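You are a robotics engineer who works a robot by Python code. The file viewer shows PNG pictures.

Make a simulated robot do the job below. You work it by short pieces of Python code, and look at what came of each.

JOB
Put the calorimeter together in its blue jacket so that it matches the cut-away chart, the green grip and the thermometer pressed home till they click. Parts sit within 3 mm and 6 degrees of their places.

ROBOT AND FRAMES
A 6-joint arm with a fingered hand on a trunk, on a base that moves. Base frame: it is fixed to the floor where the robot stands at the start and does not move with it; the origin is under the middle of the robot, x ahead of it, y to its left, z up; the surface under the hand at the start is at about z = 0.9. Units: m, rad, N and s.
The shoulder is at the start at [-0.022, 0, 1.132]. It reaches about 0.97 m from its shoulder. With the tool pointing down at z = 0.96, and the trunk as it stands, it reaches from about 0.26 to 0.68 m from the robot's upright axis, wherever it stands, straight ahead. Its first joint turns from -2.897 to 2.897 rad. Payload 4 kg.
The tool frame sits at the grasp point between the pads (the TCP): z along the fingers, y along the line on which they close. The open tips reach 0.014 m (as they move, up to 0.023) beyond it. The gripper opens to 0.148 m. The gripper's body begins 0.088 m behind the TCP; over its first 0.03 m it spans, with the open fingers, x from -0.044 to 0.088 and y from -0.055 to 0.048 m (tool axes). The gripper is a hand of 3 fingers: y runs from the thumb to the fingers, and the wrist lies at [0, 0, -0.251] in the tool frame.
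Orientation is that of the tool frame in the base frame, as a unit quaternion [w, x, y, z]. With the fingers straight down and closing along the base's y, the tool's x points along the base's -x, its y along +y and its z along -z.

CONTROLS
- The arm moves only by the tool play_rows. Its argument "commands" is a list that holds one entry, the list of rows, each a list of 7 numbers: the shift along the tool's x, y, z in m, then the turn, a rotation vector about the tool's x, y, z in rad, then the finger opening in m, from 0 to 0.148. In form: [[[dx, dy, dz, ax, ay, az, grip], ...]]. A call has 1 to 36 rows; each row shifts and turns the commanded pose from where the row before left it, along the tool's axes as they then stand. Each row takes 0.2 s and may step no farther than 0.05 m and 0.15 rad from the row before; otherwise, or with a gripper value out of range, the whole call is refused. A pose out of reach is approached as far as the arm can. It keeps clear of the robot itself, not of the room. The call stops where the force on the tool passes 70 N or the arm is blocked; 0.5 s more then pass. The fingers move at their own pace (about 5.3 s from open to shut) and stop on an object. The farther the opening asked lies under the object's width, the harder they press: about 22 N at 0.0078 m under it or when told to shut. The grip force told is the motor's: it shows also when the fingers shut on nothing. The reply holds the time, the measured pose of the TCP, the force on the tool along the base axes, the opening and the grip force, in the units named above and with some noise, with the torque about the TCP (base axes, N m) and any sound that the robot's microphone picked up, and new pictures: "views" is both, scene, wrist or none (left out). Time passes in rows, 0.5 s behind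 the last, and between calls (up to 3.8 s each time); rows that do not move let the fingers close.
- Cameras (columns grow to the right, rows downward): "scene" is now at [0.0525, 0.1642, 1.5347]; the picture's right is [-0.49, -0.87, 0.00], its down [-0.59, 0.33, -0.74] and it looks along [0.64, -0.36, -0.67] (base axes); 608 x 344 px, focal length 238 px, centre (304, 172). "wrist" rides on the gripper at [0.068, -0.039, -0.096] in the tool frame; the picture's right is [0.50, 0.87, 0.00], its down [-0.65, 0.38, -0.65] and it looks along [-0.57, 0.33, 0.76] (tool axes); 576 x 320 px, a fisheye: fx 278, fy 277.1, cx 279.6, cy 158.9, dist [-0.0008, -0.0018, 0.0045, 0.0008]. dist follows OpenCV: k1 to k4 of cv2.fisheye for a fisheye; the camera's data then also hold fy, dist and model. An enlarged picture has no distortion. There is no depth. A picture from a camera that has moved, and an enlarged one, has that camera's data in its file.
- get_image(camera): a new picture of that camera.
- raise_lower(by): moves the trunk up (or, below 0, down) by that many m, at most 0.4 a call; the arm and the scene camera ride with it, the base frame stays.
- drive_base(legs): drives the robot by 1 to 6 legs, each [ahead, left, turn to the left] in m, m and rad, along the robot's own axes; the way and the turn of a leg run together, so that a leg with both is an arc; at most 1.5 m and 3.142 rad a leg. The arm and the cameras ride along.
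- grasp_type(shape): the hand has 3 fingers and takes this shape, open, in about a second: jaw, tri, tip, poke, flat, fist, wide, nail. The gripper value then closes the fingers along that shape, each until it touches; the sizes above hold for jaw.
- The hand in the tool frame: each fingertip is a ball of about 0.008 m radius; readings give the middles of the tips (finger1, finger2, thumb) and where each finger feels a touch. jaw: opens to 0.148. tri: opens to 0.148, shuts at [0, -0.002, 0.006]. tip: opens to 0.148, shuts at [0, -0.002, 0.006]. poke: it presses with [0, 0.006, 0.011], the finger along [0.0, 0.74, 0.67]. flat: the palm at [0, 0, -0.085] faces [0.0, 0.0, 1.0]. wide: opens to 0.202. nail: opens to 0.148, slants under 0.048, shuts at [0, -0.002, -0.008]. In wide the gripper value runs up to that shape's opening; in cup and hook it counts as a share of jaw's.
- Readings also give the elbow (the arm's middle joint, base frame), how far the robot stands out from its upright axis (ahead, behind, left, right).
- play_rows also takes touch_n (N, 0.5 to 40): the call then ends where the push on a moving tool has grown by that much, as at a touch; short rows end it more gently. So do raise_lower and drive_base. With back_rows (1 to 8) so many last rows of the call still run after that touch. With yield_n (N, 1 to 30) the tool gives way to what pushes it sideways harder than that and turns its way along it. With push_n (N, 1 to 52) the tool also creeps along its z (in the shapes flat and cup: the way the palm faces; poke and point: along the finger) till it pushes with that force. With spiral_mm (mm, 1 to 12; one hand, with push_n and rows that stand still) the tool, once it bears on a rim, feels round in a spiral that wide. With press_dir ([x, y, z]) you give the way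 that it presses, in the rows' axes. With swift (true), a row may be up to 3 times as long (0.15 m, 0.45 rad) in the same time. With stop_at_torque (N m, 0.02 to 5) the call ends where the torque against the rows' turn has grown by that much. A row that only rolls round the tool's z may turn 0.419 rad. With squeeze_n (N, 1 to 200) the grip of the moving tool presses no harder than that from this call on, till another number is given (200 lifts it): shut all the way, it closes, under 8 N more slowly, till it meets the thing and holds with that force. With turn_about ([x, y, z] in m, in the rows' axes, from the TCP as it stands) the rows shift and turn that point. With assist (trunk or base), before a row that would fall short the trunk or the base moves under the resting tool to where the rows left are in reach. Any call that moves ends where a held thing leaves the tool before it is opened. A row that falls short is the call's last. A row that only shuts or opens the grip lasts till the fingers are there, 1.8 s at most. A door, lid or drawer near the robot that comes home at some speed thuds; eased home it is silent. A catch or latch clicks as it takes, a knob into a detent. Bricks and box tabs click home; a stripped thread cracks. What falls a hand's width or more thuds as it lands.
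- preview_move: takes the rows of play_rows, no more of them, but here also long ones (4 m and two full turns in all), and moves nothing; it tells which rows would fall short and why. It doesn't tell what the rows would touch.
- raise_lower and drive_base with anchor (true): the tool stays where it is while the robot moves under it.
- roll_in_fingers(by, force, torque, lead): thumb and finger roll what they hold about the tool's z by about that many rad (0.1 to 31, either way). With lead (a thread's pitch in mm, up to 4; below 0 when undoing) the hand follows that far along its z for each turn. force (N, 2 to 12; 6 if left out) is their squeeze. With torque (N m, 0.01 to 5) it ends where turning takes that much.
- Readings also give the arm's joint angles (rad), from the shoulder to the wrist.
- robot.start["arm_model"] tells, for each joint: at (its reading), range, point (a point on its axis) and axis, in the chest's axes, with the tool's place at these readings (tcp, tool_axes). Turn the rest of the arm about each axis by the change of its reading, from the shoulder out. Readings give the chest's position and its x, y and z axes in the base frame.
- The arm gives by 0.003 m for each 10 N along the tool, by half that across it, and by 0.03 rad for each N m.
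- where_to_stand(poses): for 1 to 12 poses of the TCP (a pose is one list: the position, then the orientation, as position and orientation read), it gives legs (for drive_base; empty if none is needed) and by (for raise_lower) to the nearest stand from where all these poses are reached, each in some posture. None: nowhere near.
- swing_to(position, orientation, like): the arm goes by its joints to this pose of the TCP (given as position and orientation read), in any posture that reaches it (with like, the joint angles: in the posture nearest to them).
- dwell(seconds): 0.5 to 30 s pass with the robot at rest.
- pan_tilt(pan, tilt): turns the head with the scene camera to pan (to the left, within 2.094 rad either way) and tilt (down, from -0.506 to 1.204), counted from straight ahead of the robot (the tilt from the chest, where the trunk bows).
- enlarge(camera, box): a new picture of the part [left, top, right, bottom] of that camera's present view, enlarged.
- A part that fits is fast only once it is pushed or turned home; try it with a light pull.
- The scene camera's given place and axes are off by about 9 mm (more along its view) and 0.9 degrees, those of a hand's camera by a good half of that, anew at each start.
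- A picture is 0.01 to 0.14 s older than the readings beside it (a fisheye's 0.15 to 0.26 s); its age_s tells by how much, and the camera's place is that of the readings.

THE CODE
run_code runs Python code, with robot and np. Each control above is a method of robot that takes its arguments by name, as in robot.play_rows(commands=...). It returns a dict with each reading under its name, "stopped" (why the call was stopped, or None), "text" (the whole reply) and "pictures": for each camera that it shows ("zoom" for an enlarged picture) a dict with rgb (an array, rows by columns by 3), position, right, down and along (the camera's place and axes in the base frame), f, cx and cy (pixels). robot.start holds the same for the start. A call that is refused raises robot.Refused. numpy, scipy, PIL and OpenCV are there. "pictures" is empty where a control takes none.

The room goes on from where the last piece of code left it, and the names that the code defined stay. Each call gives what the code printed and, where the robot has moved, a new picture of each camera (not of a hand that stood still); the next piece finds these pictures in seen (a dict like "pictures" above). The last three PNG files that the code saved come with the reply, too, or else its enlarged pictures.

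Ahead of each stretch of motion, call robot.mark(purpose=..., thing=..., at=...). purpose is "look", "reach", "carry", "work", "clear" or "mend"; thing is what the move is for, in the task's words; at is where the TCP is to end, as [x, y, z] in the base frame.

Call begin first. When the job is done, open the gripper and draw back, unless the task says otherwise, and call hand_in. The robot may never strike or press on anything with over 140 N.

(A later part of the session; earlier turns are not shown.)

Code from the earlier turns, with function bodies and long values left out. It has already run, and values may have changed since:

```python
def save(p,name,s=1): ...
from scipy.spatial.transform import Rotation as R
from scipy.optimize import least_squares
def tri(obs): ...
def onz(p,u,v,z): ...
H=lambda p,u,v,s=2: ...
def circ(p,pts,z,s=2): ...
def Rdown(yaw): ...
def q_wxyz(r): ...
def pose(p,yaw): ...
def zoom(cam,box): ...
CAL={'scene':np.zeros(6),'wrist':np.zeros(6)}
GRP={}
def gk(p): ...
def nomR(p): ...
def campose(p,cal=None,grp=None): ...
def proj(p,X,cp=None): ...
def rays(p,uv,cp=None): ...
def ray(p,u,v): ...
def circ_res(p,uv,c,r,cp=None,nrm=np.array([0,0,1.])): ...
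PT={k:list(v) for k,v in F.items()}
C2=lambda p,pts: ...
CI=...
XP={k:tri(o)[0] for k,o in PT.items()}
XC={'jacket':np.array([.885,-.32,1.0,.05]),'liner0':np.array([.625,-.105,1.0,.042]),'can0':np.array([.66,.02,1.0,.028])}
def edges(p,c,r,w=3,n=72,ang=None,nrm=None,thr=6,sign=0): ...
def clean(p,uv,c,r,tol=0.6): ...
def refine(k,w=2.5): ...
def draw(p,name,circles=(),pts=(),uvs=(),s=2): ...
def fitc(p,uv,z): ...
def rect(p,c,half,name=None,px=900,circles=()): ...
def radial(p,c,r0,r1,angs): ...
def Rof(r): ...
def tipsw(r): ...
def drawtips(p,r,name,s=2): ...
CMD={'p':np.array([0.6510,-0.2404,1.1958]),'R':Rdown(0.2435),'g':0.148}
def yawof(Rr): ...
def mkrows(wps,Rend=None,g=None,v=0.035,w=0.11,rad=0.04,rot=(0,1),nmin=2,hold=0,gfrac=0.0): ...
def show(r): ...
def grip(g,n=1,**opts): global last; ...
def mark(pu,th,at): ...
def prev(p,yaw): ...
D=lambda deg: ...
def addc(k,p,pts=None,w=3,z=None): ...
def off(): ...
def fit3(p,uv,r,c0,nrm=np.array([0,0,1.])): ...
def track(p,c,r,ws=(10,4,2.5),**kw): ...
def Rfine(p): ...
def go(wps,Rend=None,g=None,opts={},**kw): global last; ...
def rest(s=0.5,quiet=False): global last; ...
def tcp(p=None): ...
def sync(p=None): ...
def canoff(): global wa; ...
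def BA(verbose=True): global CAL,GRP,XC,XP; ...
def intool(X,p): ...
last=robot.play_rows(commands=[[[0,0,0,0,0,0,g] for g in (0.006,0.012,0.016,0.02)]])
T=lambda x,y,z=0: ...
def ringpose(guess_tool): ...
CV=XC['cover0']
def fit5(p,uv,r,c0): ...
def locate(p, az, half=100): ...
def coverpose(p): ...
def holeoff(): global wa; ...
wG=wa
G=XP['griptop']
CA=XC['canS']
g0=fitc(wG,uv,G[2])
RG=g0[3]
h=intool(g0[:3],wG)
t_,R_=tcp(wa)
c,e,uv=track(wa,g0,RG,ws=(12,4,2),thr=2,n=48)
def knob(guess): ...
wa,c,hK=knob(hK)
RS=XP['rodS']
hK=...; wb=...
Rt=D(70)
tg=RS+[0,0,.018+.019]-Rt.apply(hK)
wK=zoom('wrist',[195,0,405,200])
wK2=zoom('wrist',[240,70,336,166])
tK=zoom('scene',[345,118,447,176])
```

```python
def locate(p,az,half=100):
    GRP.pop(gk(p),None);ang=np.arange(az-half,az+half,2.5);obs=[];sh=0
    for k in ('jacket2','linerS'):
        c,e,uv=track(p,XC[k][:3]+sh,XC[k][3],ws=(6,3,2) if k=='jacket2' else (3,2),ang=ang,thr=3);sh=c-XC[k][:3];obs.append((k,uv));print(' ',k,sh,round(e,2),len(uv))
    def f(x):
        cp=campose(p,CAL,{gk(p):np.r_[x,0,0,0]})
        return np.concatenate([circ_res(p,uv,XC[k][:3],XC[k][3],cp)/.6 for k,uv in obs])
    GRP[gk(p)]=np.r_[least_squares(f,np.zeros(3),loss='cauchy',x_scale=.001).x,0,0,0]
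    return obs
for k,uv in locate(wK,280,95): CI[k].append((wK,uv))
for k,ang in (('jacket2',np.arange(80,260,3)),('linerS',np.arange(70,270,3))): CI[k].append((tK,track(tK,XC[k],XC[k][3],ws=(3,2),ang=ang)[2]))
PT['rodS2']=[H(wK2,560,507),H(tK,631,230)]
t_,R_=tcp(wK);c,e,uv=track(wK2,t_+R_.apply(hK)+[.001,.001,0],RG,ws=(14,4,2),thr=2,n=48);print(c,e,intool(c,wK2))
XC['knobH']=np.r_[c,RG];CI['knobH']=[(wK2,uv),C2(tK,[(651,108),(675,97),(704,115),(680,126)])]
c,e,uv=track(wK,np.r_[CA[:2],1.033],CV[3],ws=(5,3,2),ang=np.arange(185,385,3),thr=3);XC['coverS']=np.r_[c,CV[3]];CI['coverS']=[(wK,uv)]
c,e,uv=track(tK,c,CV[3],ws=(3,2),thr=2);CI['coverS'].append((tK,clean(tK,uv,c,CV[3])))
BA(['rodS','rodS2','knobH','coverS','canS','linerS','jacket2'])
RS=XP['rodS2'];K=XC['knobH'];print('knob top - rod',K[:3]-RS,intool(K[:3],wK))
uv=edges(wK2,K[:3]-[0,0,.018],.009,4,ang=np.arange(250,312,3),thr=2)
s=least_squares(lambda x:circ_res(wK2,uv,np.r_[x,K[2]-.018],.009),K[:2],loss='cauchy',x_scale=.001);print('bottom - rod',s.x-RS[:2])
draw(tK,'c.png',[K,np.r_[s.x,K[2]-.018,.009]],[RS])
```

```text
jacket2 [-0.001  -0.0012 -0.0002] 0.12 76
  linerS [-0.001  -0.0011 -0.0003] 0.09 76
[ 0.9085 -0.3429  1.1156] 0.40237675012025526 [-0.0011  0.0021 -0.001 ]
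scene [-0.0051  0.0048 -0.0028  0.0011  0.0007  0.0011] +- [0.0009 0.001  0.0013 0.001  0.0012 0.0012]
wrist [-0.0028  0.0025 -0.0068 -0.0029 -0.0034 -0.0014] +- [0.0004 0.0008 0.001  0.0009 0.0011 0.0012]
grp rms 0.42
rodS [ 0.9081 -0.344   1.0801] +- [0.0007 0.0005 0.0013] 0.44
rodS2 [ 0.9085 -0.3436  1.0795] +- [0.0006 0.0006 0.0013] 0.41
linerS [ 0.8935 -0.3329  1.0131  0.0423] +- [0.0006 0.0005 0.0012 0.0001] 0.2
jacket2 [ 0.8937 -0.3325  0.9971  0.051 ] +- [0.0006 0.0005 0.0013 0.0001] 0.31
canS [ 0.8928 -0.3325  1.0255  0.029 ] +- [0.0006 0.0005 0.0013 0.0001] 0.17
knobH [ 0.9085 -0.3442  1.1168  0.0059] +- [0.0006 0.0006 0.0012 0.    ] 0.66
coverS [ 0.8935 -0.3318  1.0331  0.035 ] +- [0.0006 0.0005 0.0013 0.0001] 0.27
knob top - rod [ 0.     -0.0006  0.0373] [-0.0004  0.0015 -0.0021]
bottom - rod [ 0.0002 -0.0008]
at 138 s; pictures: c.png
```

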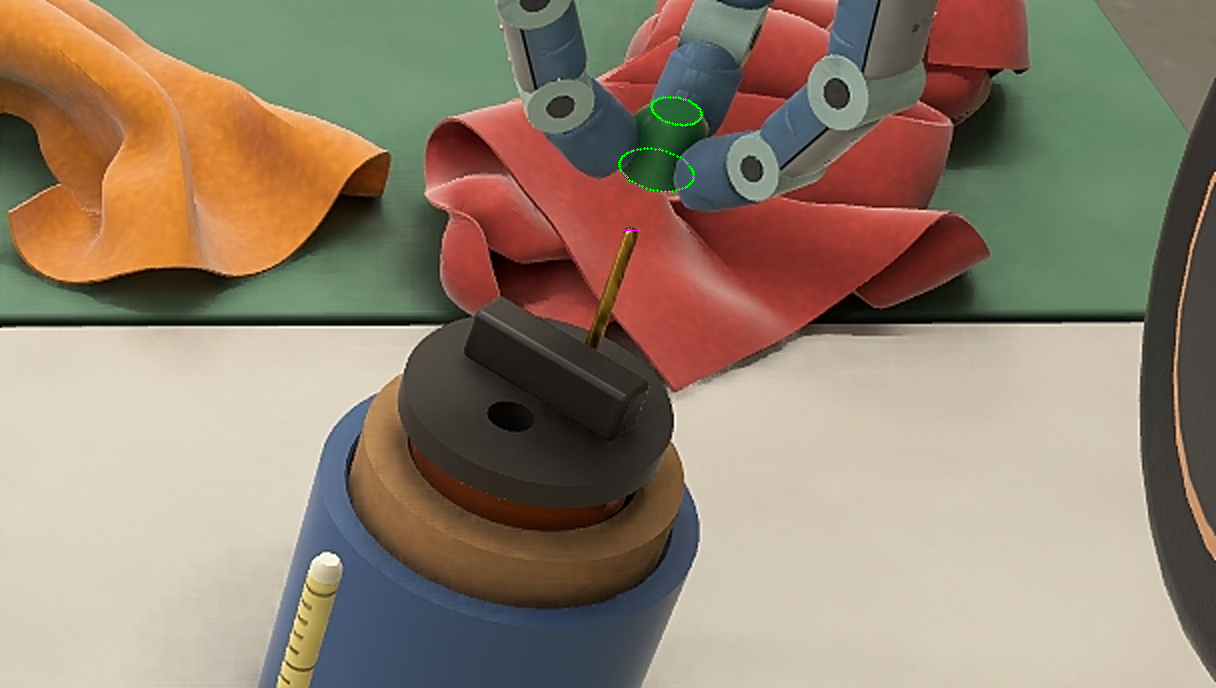

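```python
o,M=campose(wK);KC=(K[:3]-o)@M;RG=K[3]
def knoboff():
    global wa,wb
    wa=zoom('wrist',[195,0,405,200]);locate(wa,280,85);o,M=campose(wa);k0=o+M@KC
    wb=zoom('wrist',[240,80,336,176]);c,e,uv=track(wb,k0,RG,ws=(14,4,2),thr=2,n=48)
    print('knob top - rod: rigid',k0-RS,'seen',c-RS,'at z',fitc(wb,uv,k0[2])[:3]-RS,round(e,2));return k0-RS
go([CMD['p']+[-.0001,.0007,-.017]],v=0.004,hold=3)
d=knoboff()
```

```text
10 rows
t: 140.2
position: [0.9099, -0.3446, 1.0976]
orientation: [0.001, -0.576, 0.818, -0.002]
wrist_force: [0.8, -0.5, -0.2]
mean force: [0.15, 0.15, -0.01]
torque: [0.0, -0.02, 0.03]
gripper_width: 0.0137
finger_force: 7.6
fingertips: [[0.0135, 0.0068, 0.0064], [-0.0128, 0.007, 0.0063], [-0.0002, -0.0134, 0.0059]]
touch: [[0.0073, 0.0046, 0.0059], [-0.0086, 0.0051, 0.0062], [-0.0003, -0.0081, 0.0057]]
joint angles: [0.119, 0.777, 0.0, 0.738, 0.012, 1.499, -2.672]
joints allow a turn about the tool's z of: [5.585, -0.349]
trunk travel left (down, up): [-0.281, 0.036]
cmd [ 0.9095 -0.3442  1.0985] err [ 0.0004 -0.0004 -0.0009] rot err [-0.0021 -0.0039  0.0053] stopped None
  jacket2 [0.0005 0.0009 0.0002] 0.12 68
  linerS [0.0005 0.001  0.0002] 0.08 68
knob top - rod: rigid [-0.0014 -0.0001  0.0207] seen [-0.0011 -0.0004  0.0208] at z [-0.0012 -0.0003  0.0207] 0.26
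at 140 s; pictures: scene, wrist, 270_zoom.png, 271_zoom.png
```

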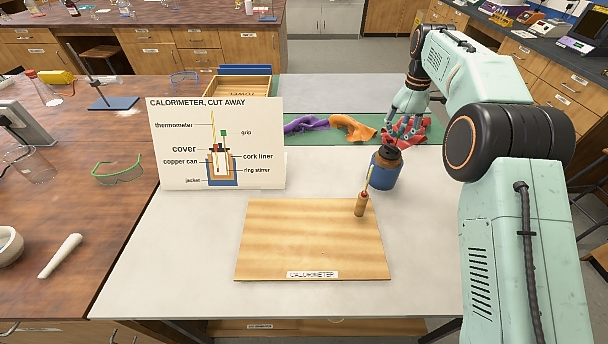

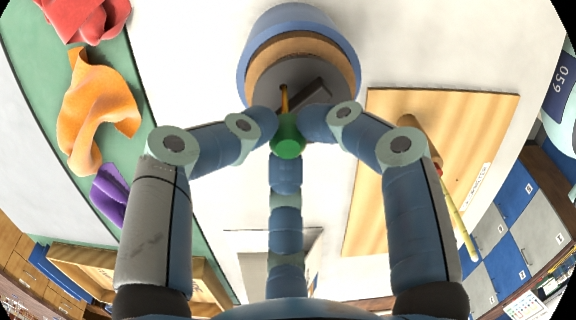

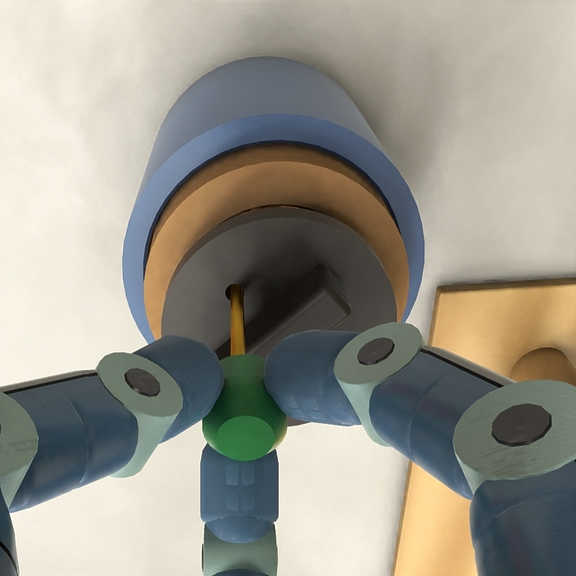

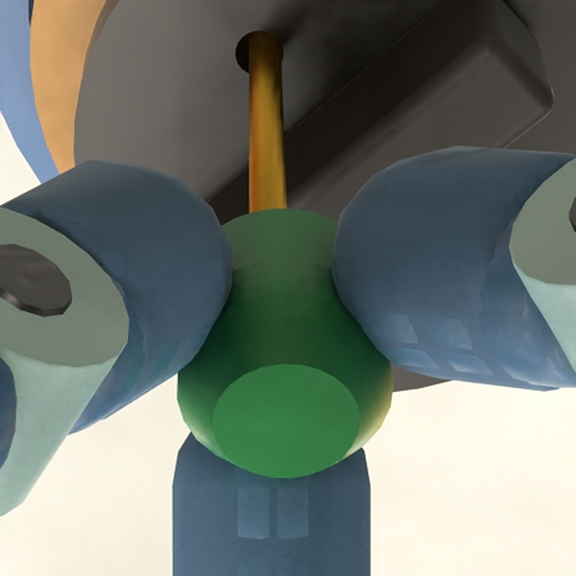

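```python
mark('work','green grip',[RS[0],RS[1],RS[2]+.008])
go([CMD['p']+[.0010,.0002,-.001]],v=0.002,hold=2)
d=knoboff()
if np.hypot(*d[:2])<0.0009:
    go([CMD['p']+[0,0,-.010]],v=0.0015,opts=dict(touch_n=2.5),hold=2)
    rest(0.5)
    d=knoboff()
```

```text
5 rows
t: 141.3
position: [0.9092, -0.3432, 1.0959]
orientation: [0.001, -0.576, 0.818, -0.002]
wrist_force: [0.3, -0.1, -0.4]
mean force: [0.19, 0.09, 0.17]
torque: [0.0, 0.02, -0.01]
gripper_width: 0.0137
finger_force: 7.6
fingertips: [[0.0135, 0.0068, 0.0064], [-0.0128, 0.007, 0.0063], [-0.0002, -0.0134, 0.0059]]
touch: [[0.0071, 0.0048, 0.0058], [-0.0084, 0.0049, 0.0062], [0.0001, -0.0083, 0.0058]]
joint angles: [0.117, 0.782, 0.0, 0.731, 0.012, 1.501, -2.67]
joints allow a turn about the tool's z of: [5.585, -0.349]
trunk travel left (down, up): [-0.281, 0.036]
cmd [ 0.9105 -0.344   1.0975] err [-0.0013  0.0008 -0.0016] rot err [-0.0021 -0.0039  0.0053] stopped None
  jacket2 [ 0.      0.0001 -0.0001] 0.11 68
  linerS [ 0.      0.0002 -0.    ] 0.09 68
knob top - rod: rigid [-0.0003  0.0001  0.0196] seen [ 0.     -0.0002  0.0198] at z [-0.     -0.0001  0.0196] 0.23
11 rows
t: 143.7
position: [0.9106, -0.3435, 1.0878]
orientation: [0.001, -0.576, 0.818, -0.002]
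wrist_force: [0.2, -0.8, 1.3]
torque: [0.02, -0.01, 0.02]
gripper_width: 0.0138
finger_force: 7.1
fingertips: [[0.0135, 0.0068, 0.0064], [-0.0128, 0.007, 0.0063], [0.0001, -0.0131, 0.0052]]
touch: [[0.0075, 0.0052, 0.0069], [-0.0079, 0.0046, 0.0065], [0.0006, -0.0084, 0.0055]]
joint angles: [0.117, 0.784, 0.0, 0.754, 0.012, 1.477, -2.672]
joints allow a turn about the tool's z of: [5.585, -0.349]
trunk travel left (down, up): [-0.281, 0.036]
heard: snap
stopped in row 10: the force on the tool changed by as much as was asked; the commanded pose now lies on the row's line, as far along as the tool got
cmd [ 0.9105 -0.344   1.0875] err [0.0001 0.0005 0.0003] rot err [-0.0021 -0.0039  0.0053] stopped stopped in row 10: the force on the tool changed by as much as was asked; the commanded pose now lies on the row's line, as far along as the tool got
t: 144.2
position: [0.9107, -0.3435, 1.0878]
orientation: [0.001, -0.576, 0.818, -0.002]
wrist_force: [0.5, -1.5, 0.2]
mean force: [0.02, 0.25, 0.26]
torque: [-0.02, 0.02, -0.02]
gripper_width: 0.0138
finger_force: 7.8
fingertips: [[0.0135, 0.0068, 0.0064], [-0.0128, 0.007, 0.0063], [0.0001, -0.0131, 0.0052]]
touch: [[0.0079, 0.0043, 0.0062], [-0.0081, 0.0051, 0.0061], [0.0001, -0.008, 0.0056]]
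joint angles: [0.117, 0.784, 0.0, 0.754, 0.012, 1.477, -2.672]
trunk travel left (down, up): [-0.281, 0.036]
cmd [ 0.9105 -0.344   1.0875] err [0.0002 0.0005 0.0003] rot err [-0.0021 -0.0039  0.0053] stopped None
  jacket2 [ 0.0001 -0.0003 -0.0018] 0.12 68
  linerS [ 0.     -0.0002 -0.0017] 0.09 68
knob top - rod: rigid [-0.0001  0.0002  0.0109] seen [ 0.0001 -0.0006  0.0115] at z [ 0.     -0.0001  0.0109] 0.21
at 144 s; pictures: scene, wrist, 276_zoom.png, 280_zoom.png, 281_zoom.png
```

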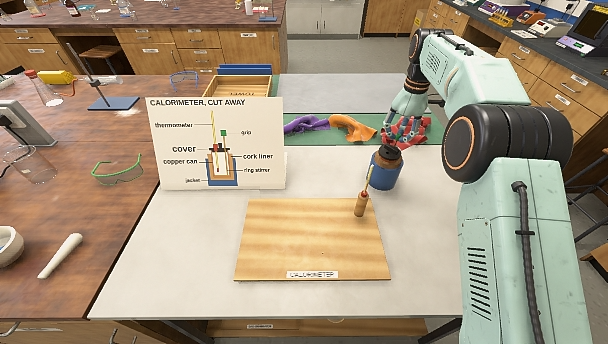

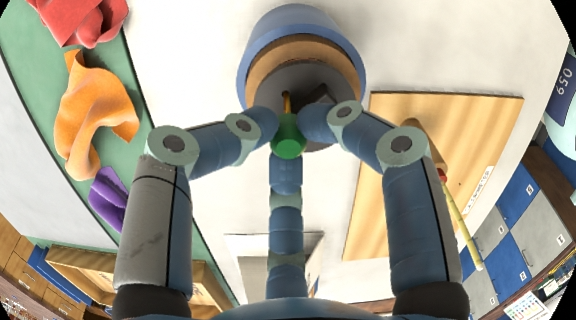

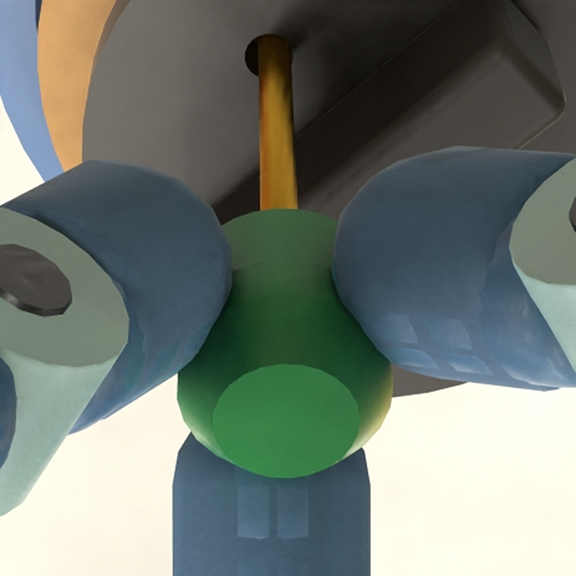

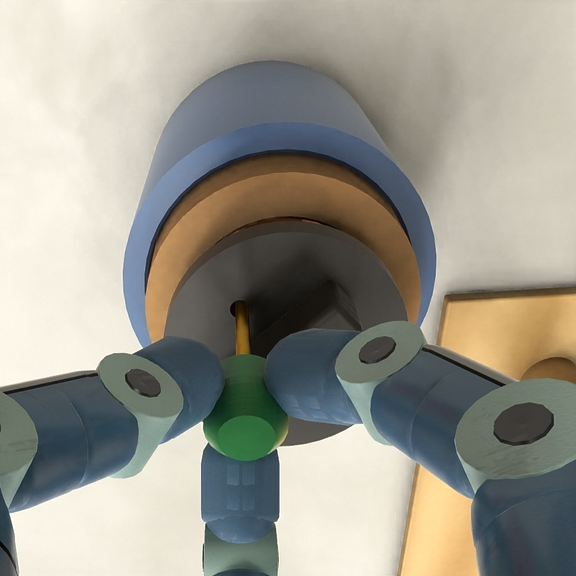

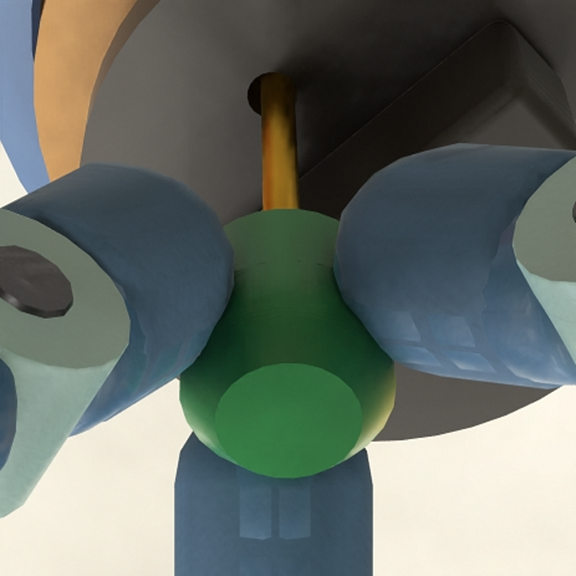

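```python
CMD['p']=np.array([0.9105,-0.344,1.0888])
mark('work','green grip',CMD['p']+[0,0,.016])
go([CMD['p']+[0,0,.016]],v=0.005,opts=dict(touch_n=3),hold=2)
tb=zoom('scene',[345,118,447,176]);draw(tb,'a.png',[XC['coverS']])
```

```text
8 rows
t: 146.0
position: [0.9118, -0.3437, 1.1036]
orientation: [0.001, -0.576, 0.818, -0.002]
wrist_force: [-0.1, -0.8, -0.6]
mean force: [-0.07, 0.48, -0.46]
torque: [0.02, 0.02, -0.01]
gripper_width: 0.0138
finger_force: 7.7
fingertips: [[0.0135, 0.0068, 0.0064], [-0.013, 0.0078, 0.0067], [0.0001, -0.0131, 0.0052]]
touch: [[0.0076, 0.0049, 0.0059], [-0.0073, 0.0058, 0.0058], [-0.0002, -0.0082, 0.0046]]
joint angles: [0.117, 0.792, 0.0, 0.691, 0.012, 1.531, -2.67]
joints allow a turn about the tool's z of: [5.585, -0.349]
trunk travel left (down, up): [-0.281, 0.036]
cmd [ 0.9105 -0.344   1.1048] err [ 0.0013  0.0003 -0.0012] rot err [-0.0021 -0.0039  0.0053] stopped None
at 146 s; pictures: scene, wrist, a.png
```

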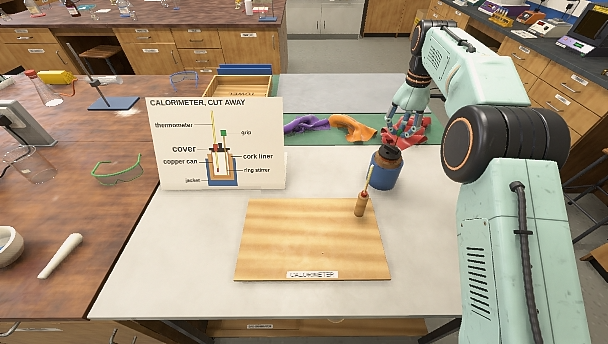

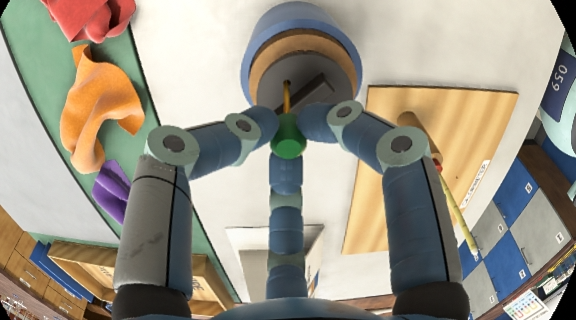

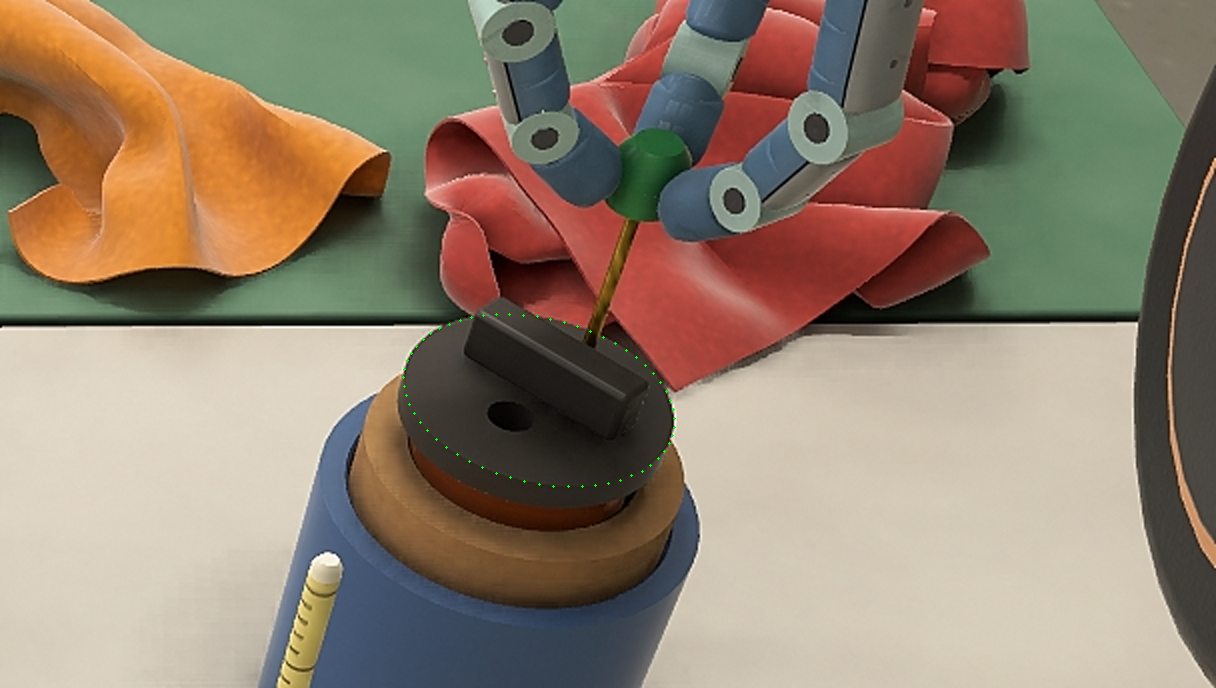

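```python
mark('work','green grip',CMD['p']+[0,0,-.016])
go([CMD['p']+[0,0,-.0165]],v=0.004,opts=dict(touch_n=3))
assert last['position'][2]<1.091
mark('clear','green grip',CMD['p']+[0,0,.05])
grip(0.034)
assert last['gripper_width']>0.03
TT=XP['thtip'];print(TT,XC['collar0'],XC['holder'])
mark('reach','thermometer',[TT[0],TT[1],1.046])
go([CMD['p']+[0,0,.055],[TT[0]+.02,TT[1]-.008,1.16],[TT[0],TT[1],1.142]],D(-7),0.03,v=0.022,rad=[.03,.025],rot=(.2,1),hold=3)
wa=zoom('wrist',[225,10,345,160]);t_,R_=tcp(wa);print(t_,t_-CMD['p'],(R_*CMD['R'].inv()).as_rotvec())
draw(wa,'a.png',[XC['collar0'],XC['holder']],[TT])
```

```text
7 rows
t: 147.6
position: [0.9112, -0.3438, 1.0878]
orientation: [0.001, -0.576, 0.818, -0.002]
wrist_force: [0.0, 0.3, 0.7]
torque: [-0.02, -0.01, 0.01]
gripper_width: 0.0138
finger_force: 7.4
fingertips: [[0.0135, 0.0068, 0.0064], [-0.013, 0.0068, 0.0063], [0.0001, -0.0131, 0.0052]]
touch: [[0.0078, 0.0048, 0.0066], [-0.008, 0.0051, 0.0064], [-0.0005, -0.0082, 0.0057]]
joint angles: [0.117, 0.782, 0.0, 0.756, 0.012, 1.477, -2.67]
joints allow a turn about the tool's z of: [5.585, -0.349]
trunk travel left (down, up): [-0.281, 0.036]
cmd [ 0.9105 -0.344   1.0883] err [ 0.0007  0.0002 -0.0005] rot err [-0.0021 -0.0039  0.0053] stopped None
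t: 148.8
position: [0.9092, -0.344, 1.0877]
orientation: [0.001, -0.576, 0.818, -0.002]
wrist_force: [-0.9, -0.3, -0.4]
mean force: [0.15, 0.01, 0.66]
torque: [0.0, -0.01, 0.0]
gripper_width: 0.0343
finger_force: 0.0
fingertips: [[0.0223, 0.0126, 0.0058], [-0.0209, 0.0127, 0.0054], [0.0004, -0.0252, 0.0057]]
joint angles: [0.117, 0.782, 0.0, 0.759, 0.012, 1.473, -2.67]
joints allow a turn about the tool's z of: [5.585, -0.349]
trunk travel left (down, up): [-0.281, 0.036]
cmd [ 0.9105 -0.344   1.0883] err [-0.0013  0.     -0.0006] rot err [-0.0021 -0.0039  0.0053] stopped None
[ 0.7263 -0.2669  1.1158] [ 0.7258 -0.2669  1.0096  0.0086] [ 0.7262 -0.2669  0.9963  0.0151]
21 rows
t: 153.1
position: [0.726, -0.2684, 1.1403]
orientation: [0.003, 0.058, 0.998, -0.001]
wrist_force: [0.2, 0.1, -0.8]
mean force: [-0.2, -0.04, 0.26]
torque: [0.02, -0.02, 0.02]
gripper_width: 0.0303
finger_force: 0.1
fingertips: [[0.0202, 0.0112, 0.0062], [-0.0199, 0.0111, 0.0057], [-0.0001, -0.0225, 0.0071]]
joint angles: [-0.096, 0.225, 0.0, 1.559, -0.021, 1.227, -1.108]
joints allow a turn about the tool's z of: [4.014, -1.745]
trunk travel left (down, up): [-0.281, 0.036]
cmd [ 0.7263 -0.2669  1.142 ] err [-0.0003 -0.0015 -0.0017] rot err [-0.0024 -0.0059  0.0061] stopped None
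[ 0.7271 -0.2674  1.1411] [ 0.0008 -0.0005 -0.0009] [-0.0044 -0.0096  0.006 ]
at 153 s; pictures: scene, wrist, a.png
```

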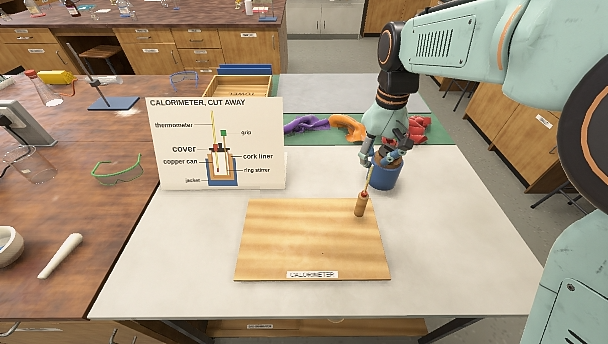

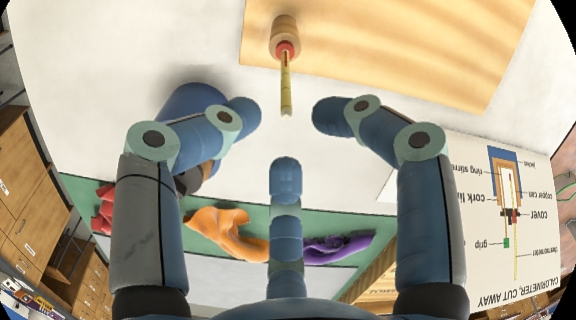

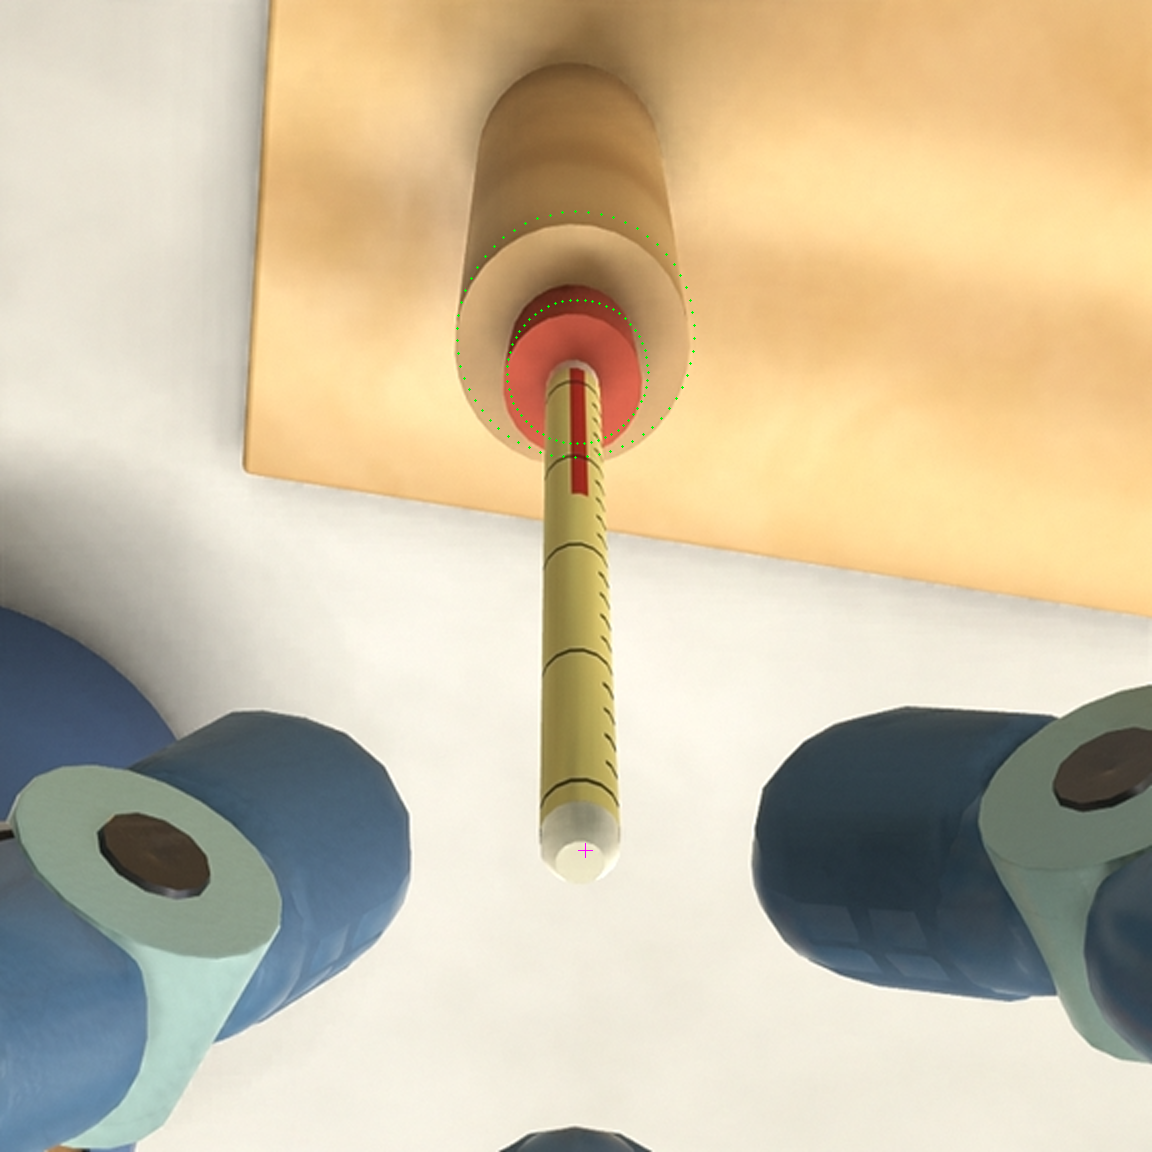

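```python
wT=wa;PT['thtip'].append(H(wT,580.5,863));PT['corner3'].append(H(wT,244,472))
addc('holder',wT,[(455,350),(573,224),(689,345),(620,452)],w=2);addc('collar0',wT,[(504,385),(573,313),(643,385),(615,441)],w=2)
BA(['thtip','holder','collar0','coverS']);TT=XP['thtip']
o,M=campose(wT);print('stem dia',40/wT['f']*((TT-[0,0,.004]-o)@M)[2])
h=intool(TT,wT);print(h,intool(XC['collar0'][:3],wT))
CMD['R']=R.from_rotvec([-.002,-.0045,.005])*CMD['R']
lat=CMD['R'].apply([h[0]+.0002,h[1]-.0007,0])*[1,1,0]
go([CMD['p']+lat+[0,0,-(h[2]+.069)]],D(-7),g=0.018,v=0.014,hold=2)
wa=zoom('wrist',[215,30,355,300]);t_,R_=tcp(wa);print(t_,t_-CMD['p'],(R_*CMD['R'].inv()).as_rotvec())
wb=zoom('wrist',[237,50,333,146]);c,e,uv=track(wb,XC['collar0'],XC['collar0'][3],ws=(14,5,2),n=48,ang=np.arange(90,320,5));print(c,e,intool(c,wb))
draw(wa,'a.png',[XC['collar0'],XC['holder']],[TT]);draw(wb,'b.png',[np.r_[c,.0086]],uvs=uv)
```

```text
holder 65
collar0 64
scene [-0.0048  0.0046 -0.003   0.0011  0.0006  0.0009] +- [0.0009 0.001  0.0013 0.001  0.0012 0.0012]
wrist [-0.003   0.0025 -0.0071 -0.0028 -0.0032 -0.0015] +- [0.0004 0.0008 0.001  0.0009 0.0011 0.0012]
grp rms 0.46
thtip [ 0.7265 -0.2671  1.116 ] +- [0.0005 0.0005 0.0011] 0.8
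collar0 [ 0.7263 -0.2671  1.0094  0.0085] +- [0.0005 0.0005 0.0011 0.    ] 0.65
holder [ 0.7263 -0.2671  0.9964  0.015 ] +- [0.0005 0.0005 0.0011 0.    ] 0.27
coverS [ 0.8935 -0.3319  1.0334  0.035 ] +- [0.0006 0.0005 0.0012 0.0001] 0.27
stem dia 0.006547641987154551
[-0.0003  0.0007  0.0257] [0.0009 0.0009 0.1322]
11 rows
t: 155.4
position: [0.7255, -0.2662, 1.0454]
orientation: [0.002, 0.062, 0.998, 0.0]
wrist_force: [0.1, 0.9, 0.7]
mean force: [0.22, -0.06, -0.08]
torque: [0.0, 0.0, -0.05]
gripper_width: 0.0188
finger_force: 0.1
fingertips: [[0.0139, 0.008, 0.0054], [-0.0148, 0.0093, 0.006], [0.0006, -0.0178, 0.0066]]
joint angles: [-0.094, 0.314, 0.0, 1.714, -0.016, 0.984, -1.103]
joints allow a turn about the tool's z of: [4.014, -1.92]
trunk travel left (down, up): [-0.281, 0.036]
cmd [ 0.7263 -0.2669  1.0473] err [-0.0008  0.0007 -0.0019] rot err [-0.0002 -0.004  -0.0019] stopped None
[ 0.725  -0.2656  1.0461] [-0.0013  0.0012 -0.0012] [ 0.0001 -0.0041  0.0003]
[ 0.7264 -0.2663  1.009 ] 0.21131340228631362 [-0.0013 -0.0005  0.0371]
at 155 s; pictures: scene, wrist, a.png, b.png
```

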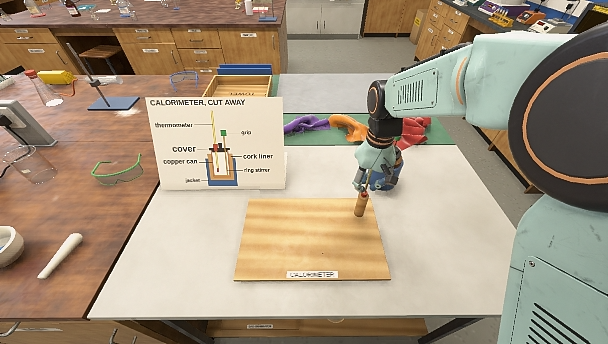

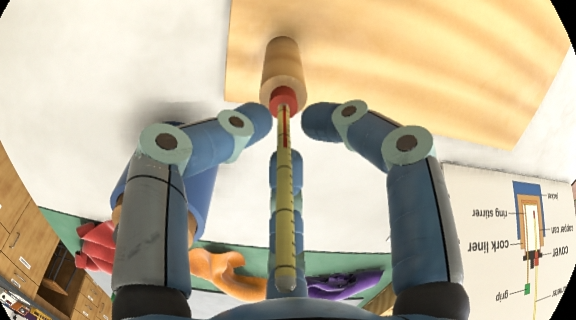

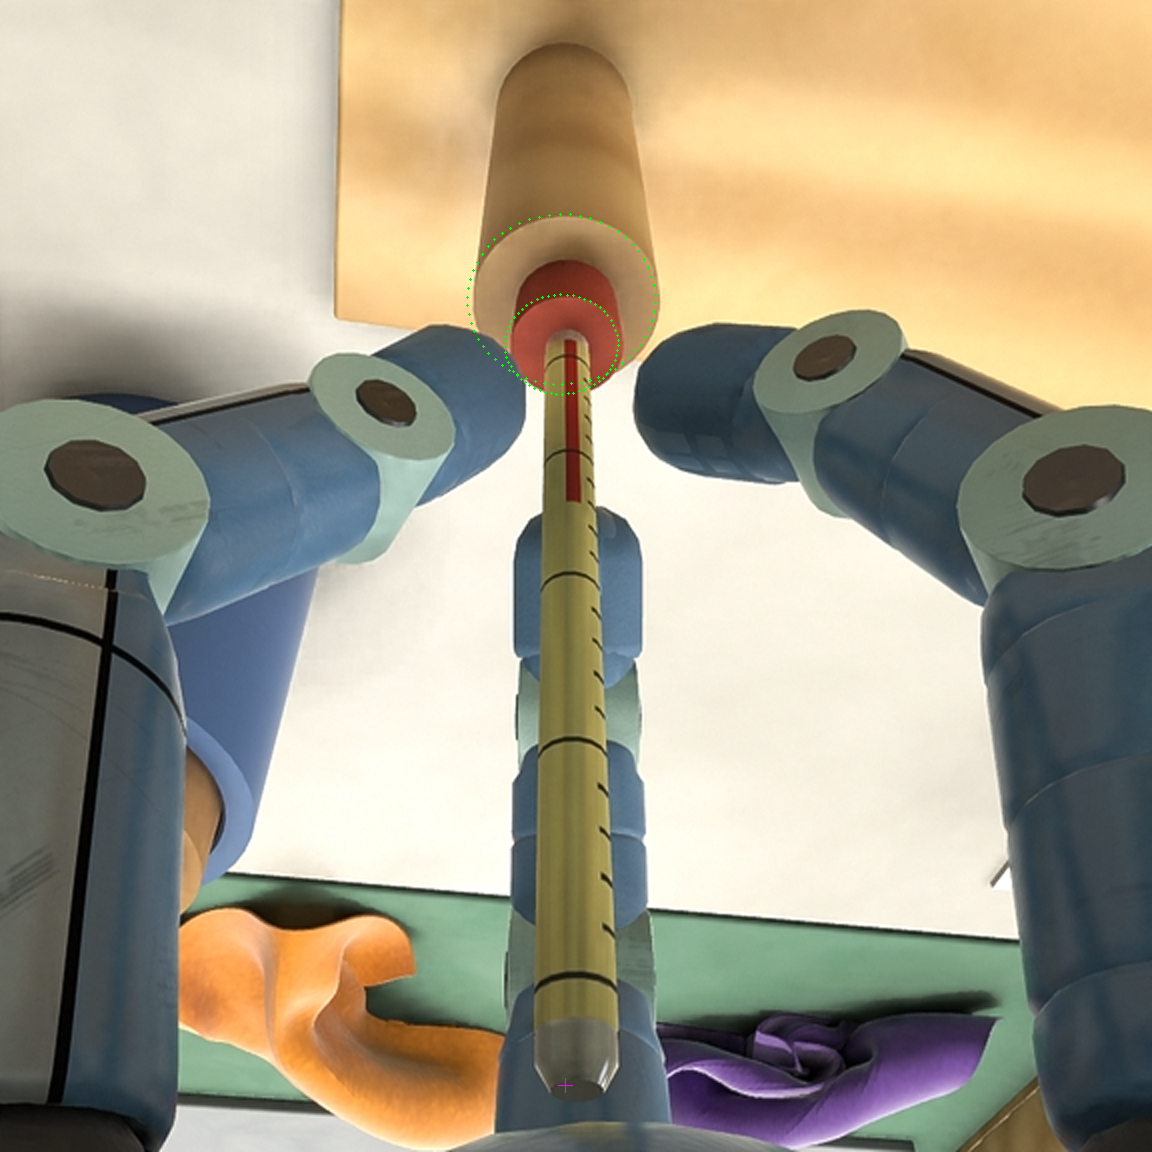

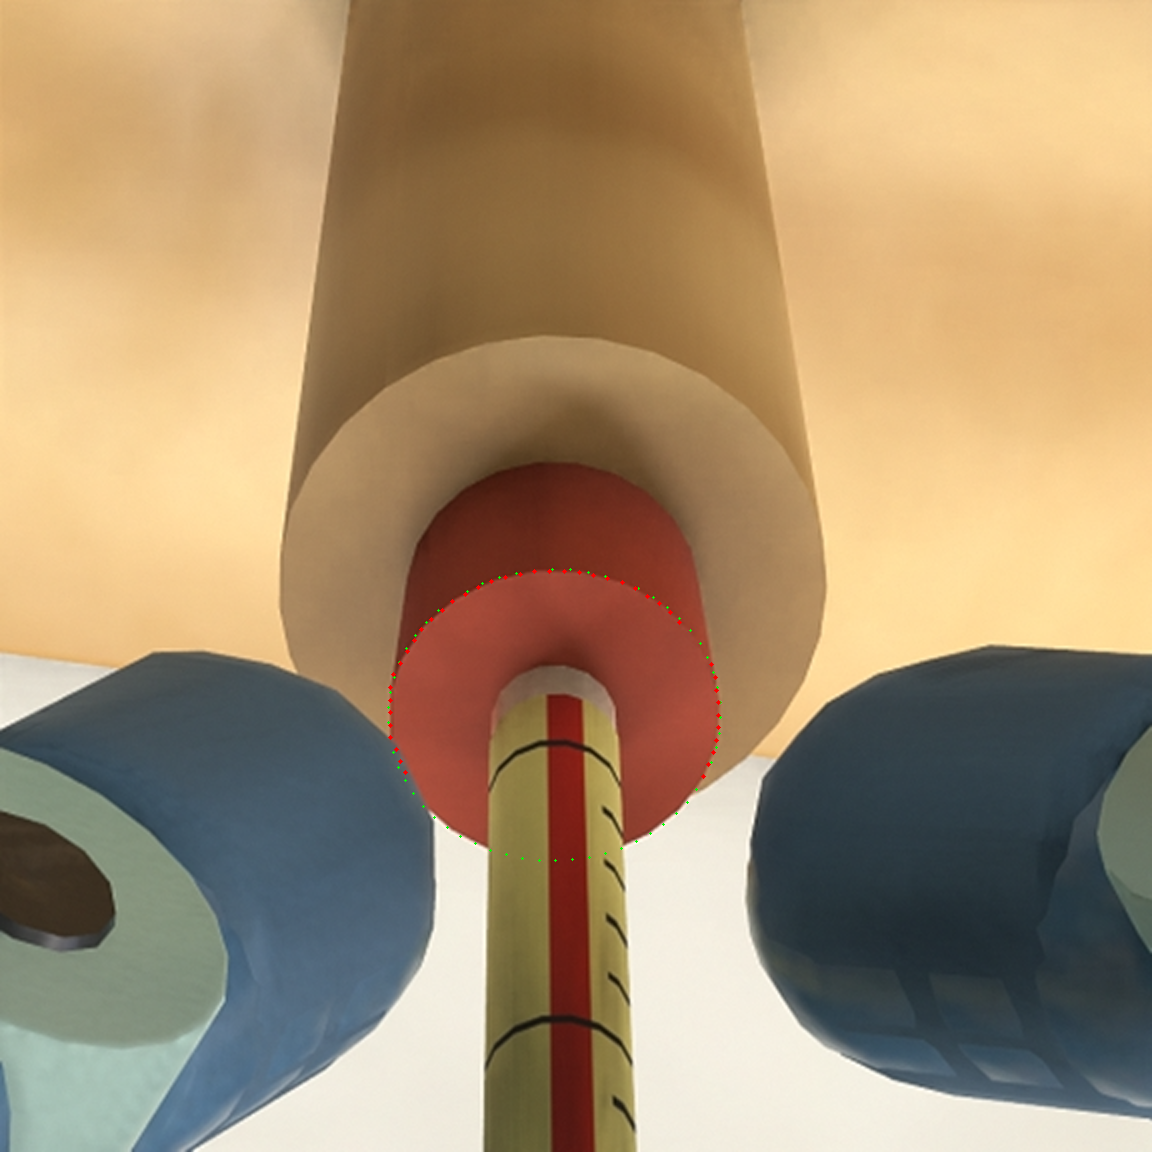

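```python
RCo=XC['collar0'][3]
def collar(guess):
    p=zoom('wrist',[237,50,333,146]);t_,R_=tcp(p)
    c,e,uv=track(p,t_+R_.apply(guess),RCo,ws=(14,5,2),n=48,ang=np.arange(130,280,5));h=intool(c,p);print('collar',c,round(e,2),h)
    return p,c,h
go([CMD['p']+CMD['R'].apply([-.001,-.0013,0])],g=0.013,v=0.002)
grip(0.005,n=3,squeeze_n=5.5)
wb,c,hT=collar([-.0003,.0008,.0371])
wa=zoom('wrist',[215,30,355,300]);draw(wa,'a.png',[XC['holder']],[TT])
```

```text
3 rows
t: 157.1
position: [0.7282, -0.2689, 1.0459]
orientation: [0.002, 0.062, 0.998, 0.0]
wrist_force: [0.0, 0.0, -0.5]
torque: [0.02, -0.02, 0.0]
gripper_width: 0.014
finger_force: 0.0
fingertips: [[0.0125, 0.0081, 0.0063], [-0.0131, 0.0085, 0.0057], [0.0, -0.0148, 0.0055]]
joint angles: [-0.089, 0.316, 0.0, 1.712, -0.016, 0.986, -1.108]
joints allow a turn about the tool's z of: [4.014, -1.92]
trunk travel left (down, up): [-0.281, 0.036]
cmd [ 0.7272 -0.2683  1.0473] err [ 0.001  -0.0006 -0.0014] rot err [-0.0002 -0.004  -0.0019] stopped None
t: 158.5
position: [0.7282, -0.2689, 1.0458]
orientation: [0.002, 0.062, 0.998, 0.0]
wrist_force: [-1.0, 0.7, -0.2]
mean force: [0.08, 0.05, -0.03]
torque: [-0.01, -0.03, -0.01]
gripper_width: 0.0101
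finger_force: 5.7
fingertips: [[0.0078, 0.0044, 0.0034], [-0.0092, 0.0053, 0.0044], [-0.0004, -0.0098, 0.0042]]
touch: [[0.0017, 0.0006, 0.0039], [-0.0032, 0.0009, 0.004], [-0.001, -0.003, 0.0045]]
joint angles: [-0.089, 0.316, 0.0, 1.712, -0.016, 0.986, -1.108]
joints allow a turn about the tool's z of: [4.014, -1.92]
trunk travel left (down, up): [-0.281, 0.036]
cmd [ 0.7272 -0.2683  1.0473] err [ 0.001  -0.0006 -0.0015] rot err [-0.0002 -0.004  -0.0019] stopped None
collar [ 0.7261 -0.2684  1.0136] 0.25 [0.0013 0.0001 0.0334]
at 159 s; pictures: scene, wrist, a.png
```

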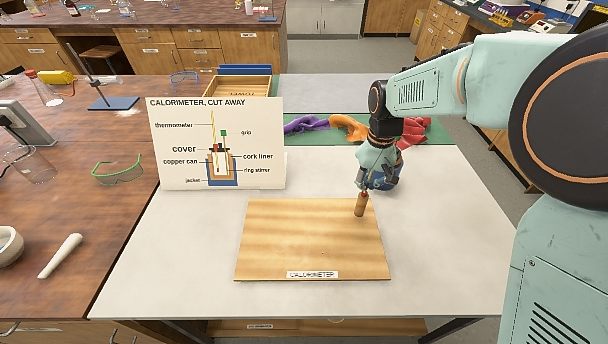

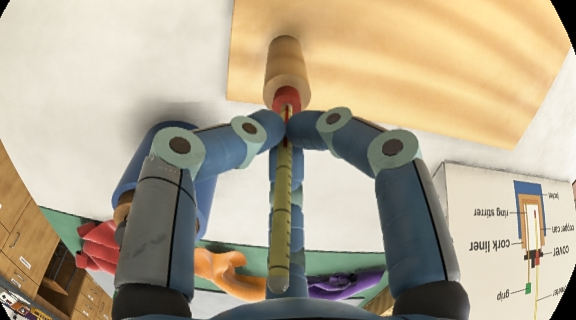

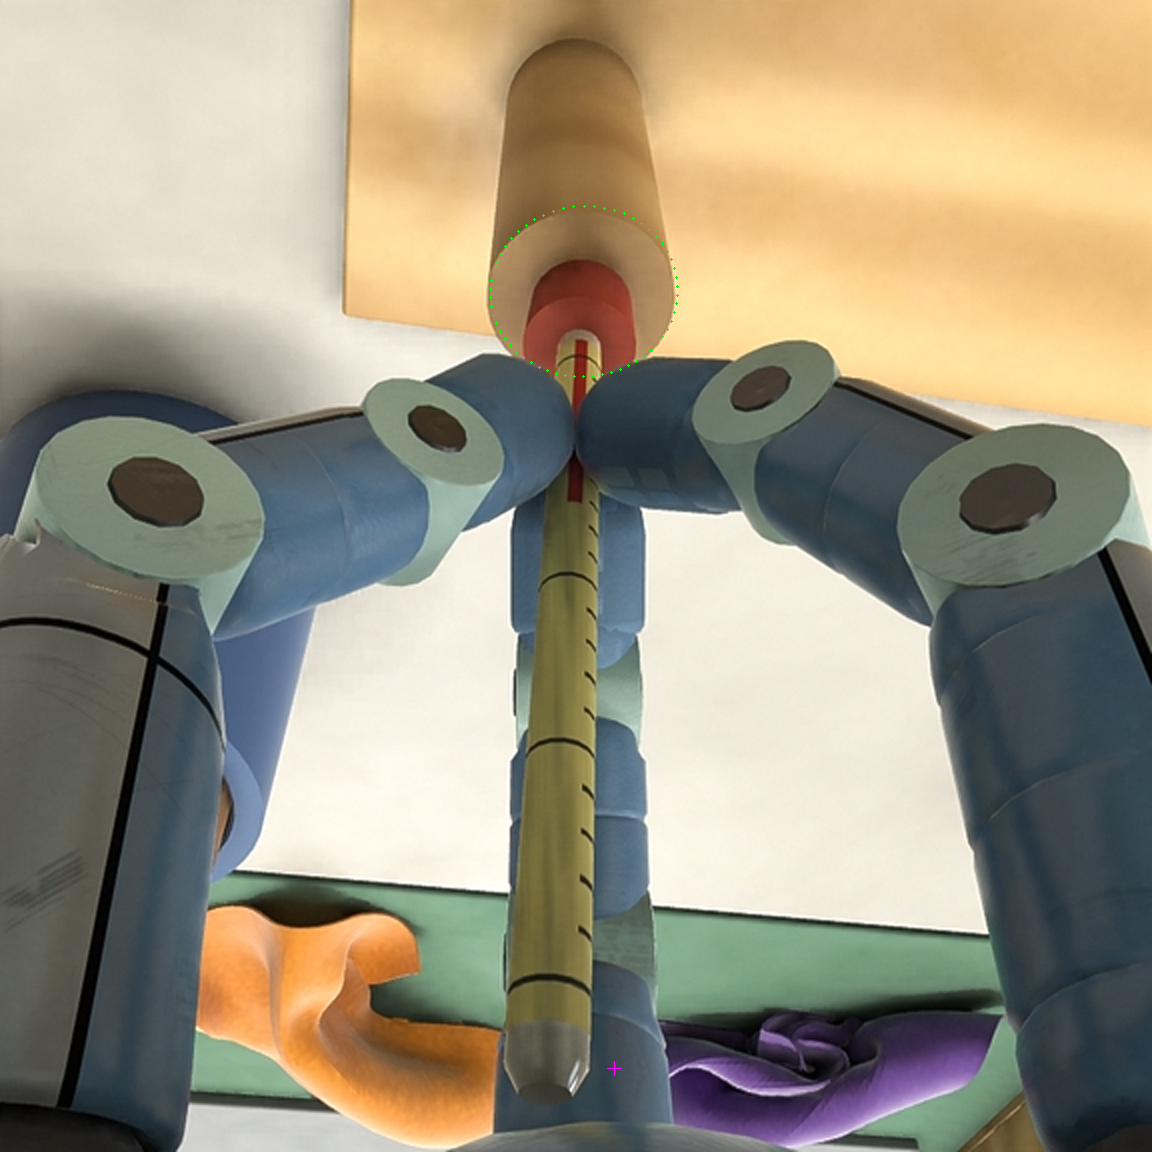

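```python
CS=XC['coverS'];BH=onz(*H(tK,510,416),CS[2]);print('big hole',BH,BH-CS[:3])
mark('carry','thermometer',BH+[0,0,.05])
p0=CMD['p'].copy()
go([p0+[-.0008,.0012,.002],p0+[-.0008,.0012,.105]],v=0.008,rad=.001,hold=2)
ta=zoom('scene',[320,100,460,205]);wa=zoom('wrist',[215,10,355,300]);print(tcp(wa)[0])
draw(wa,'a.png',[XC['holder']]);draw(ta,'b.png',[XC['holder']],[BH])
```

```text
big hole [ 0.884  -0.3246  1.0334] [-0.0095  0.0073  0.    ]
18 rows
t: 162.2
position: [0.7258, -0.2688, 1.1513]
orientation: [-0.002, 0.061, 0.998, -0.001]
wrist_force: [-0.4, -0.1, -0.6]
mean force: [0.45, 0.44, 0.21]
torque: [-0.01, -0.03, -0.01]
gripper_width: 0.0102
finger_force: 5.6
fingertips: [[0.0072, 0.0045, 0.005], [-0.0092, 0.0053, 0.0044], [0.0008, -0.0098, 0.0043]]
touch: [[0.0014, 0.0007, 0.0036], [-0.0038, 0.0028, 0.0038], [-0.0012, -0.0036, 0.0044]]
joint angles: [-0.093, 0.223, 0.0, 1.531, -0.012, 1.265, -1.11]
joints allow a turn about the tool's z of: [4.014, -1.745]
trunk travel left (down, up): [-0.281, 0.036]
cmd [ 0.7264 -0.2671  1.1523] err [-0.0006 -0.0017 -0.001 ] rot err [-0.0018  0.0041  0.0001] stopped None
[ 0.726  -0.2678  1.1526]
at 162 s; pictures: scene, wrist, a.png, b.png
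```

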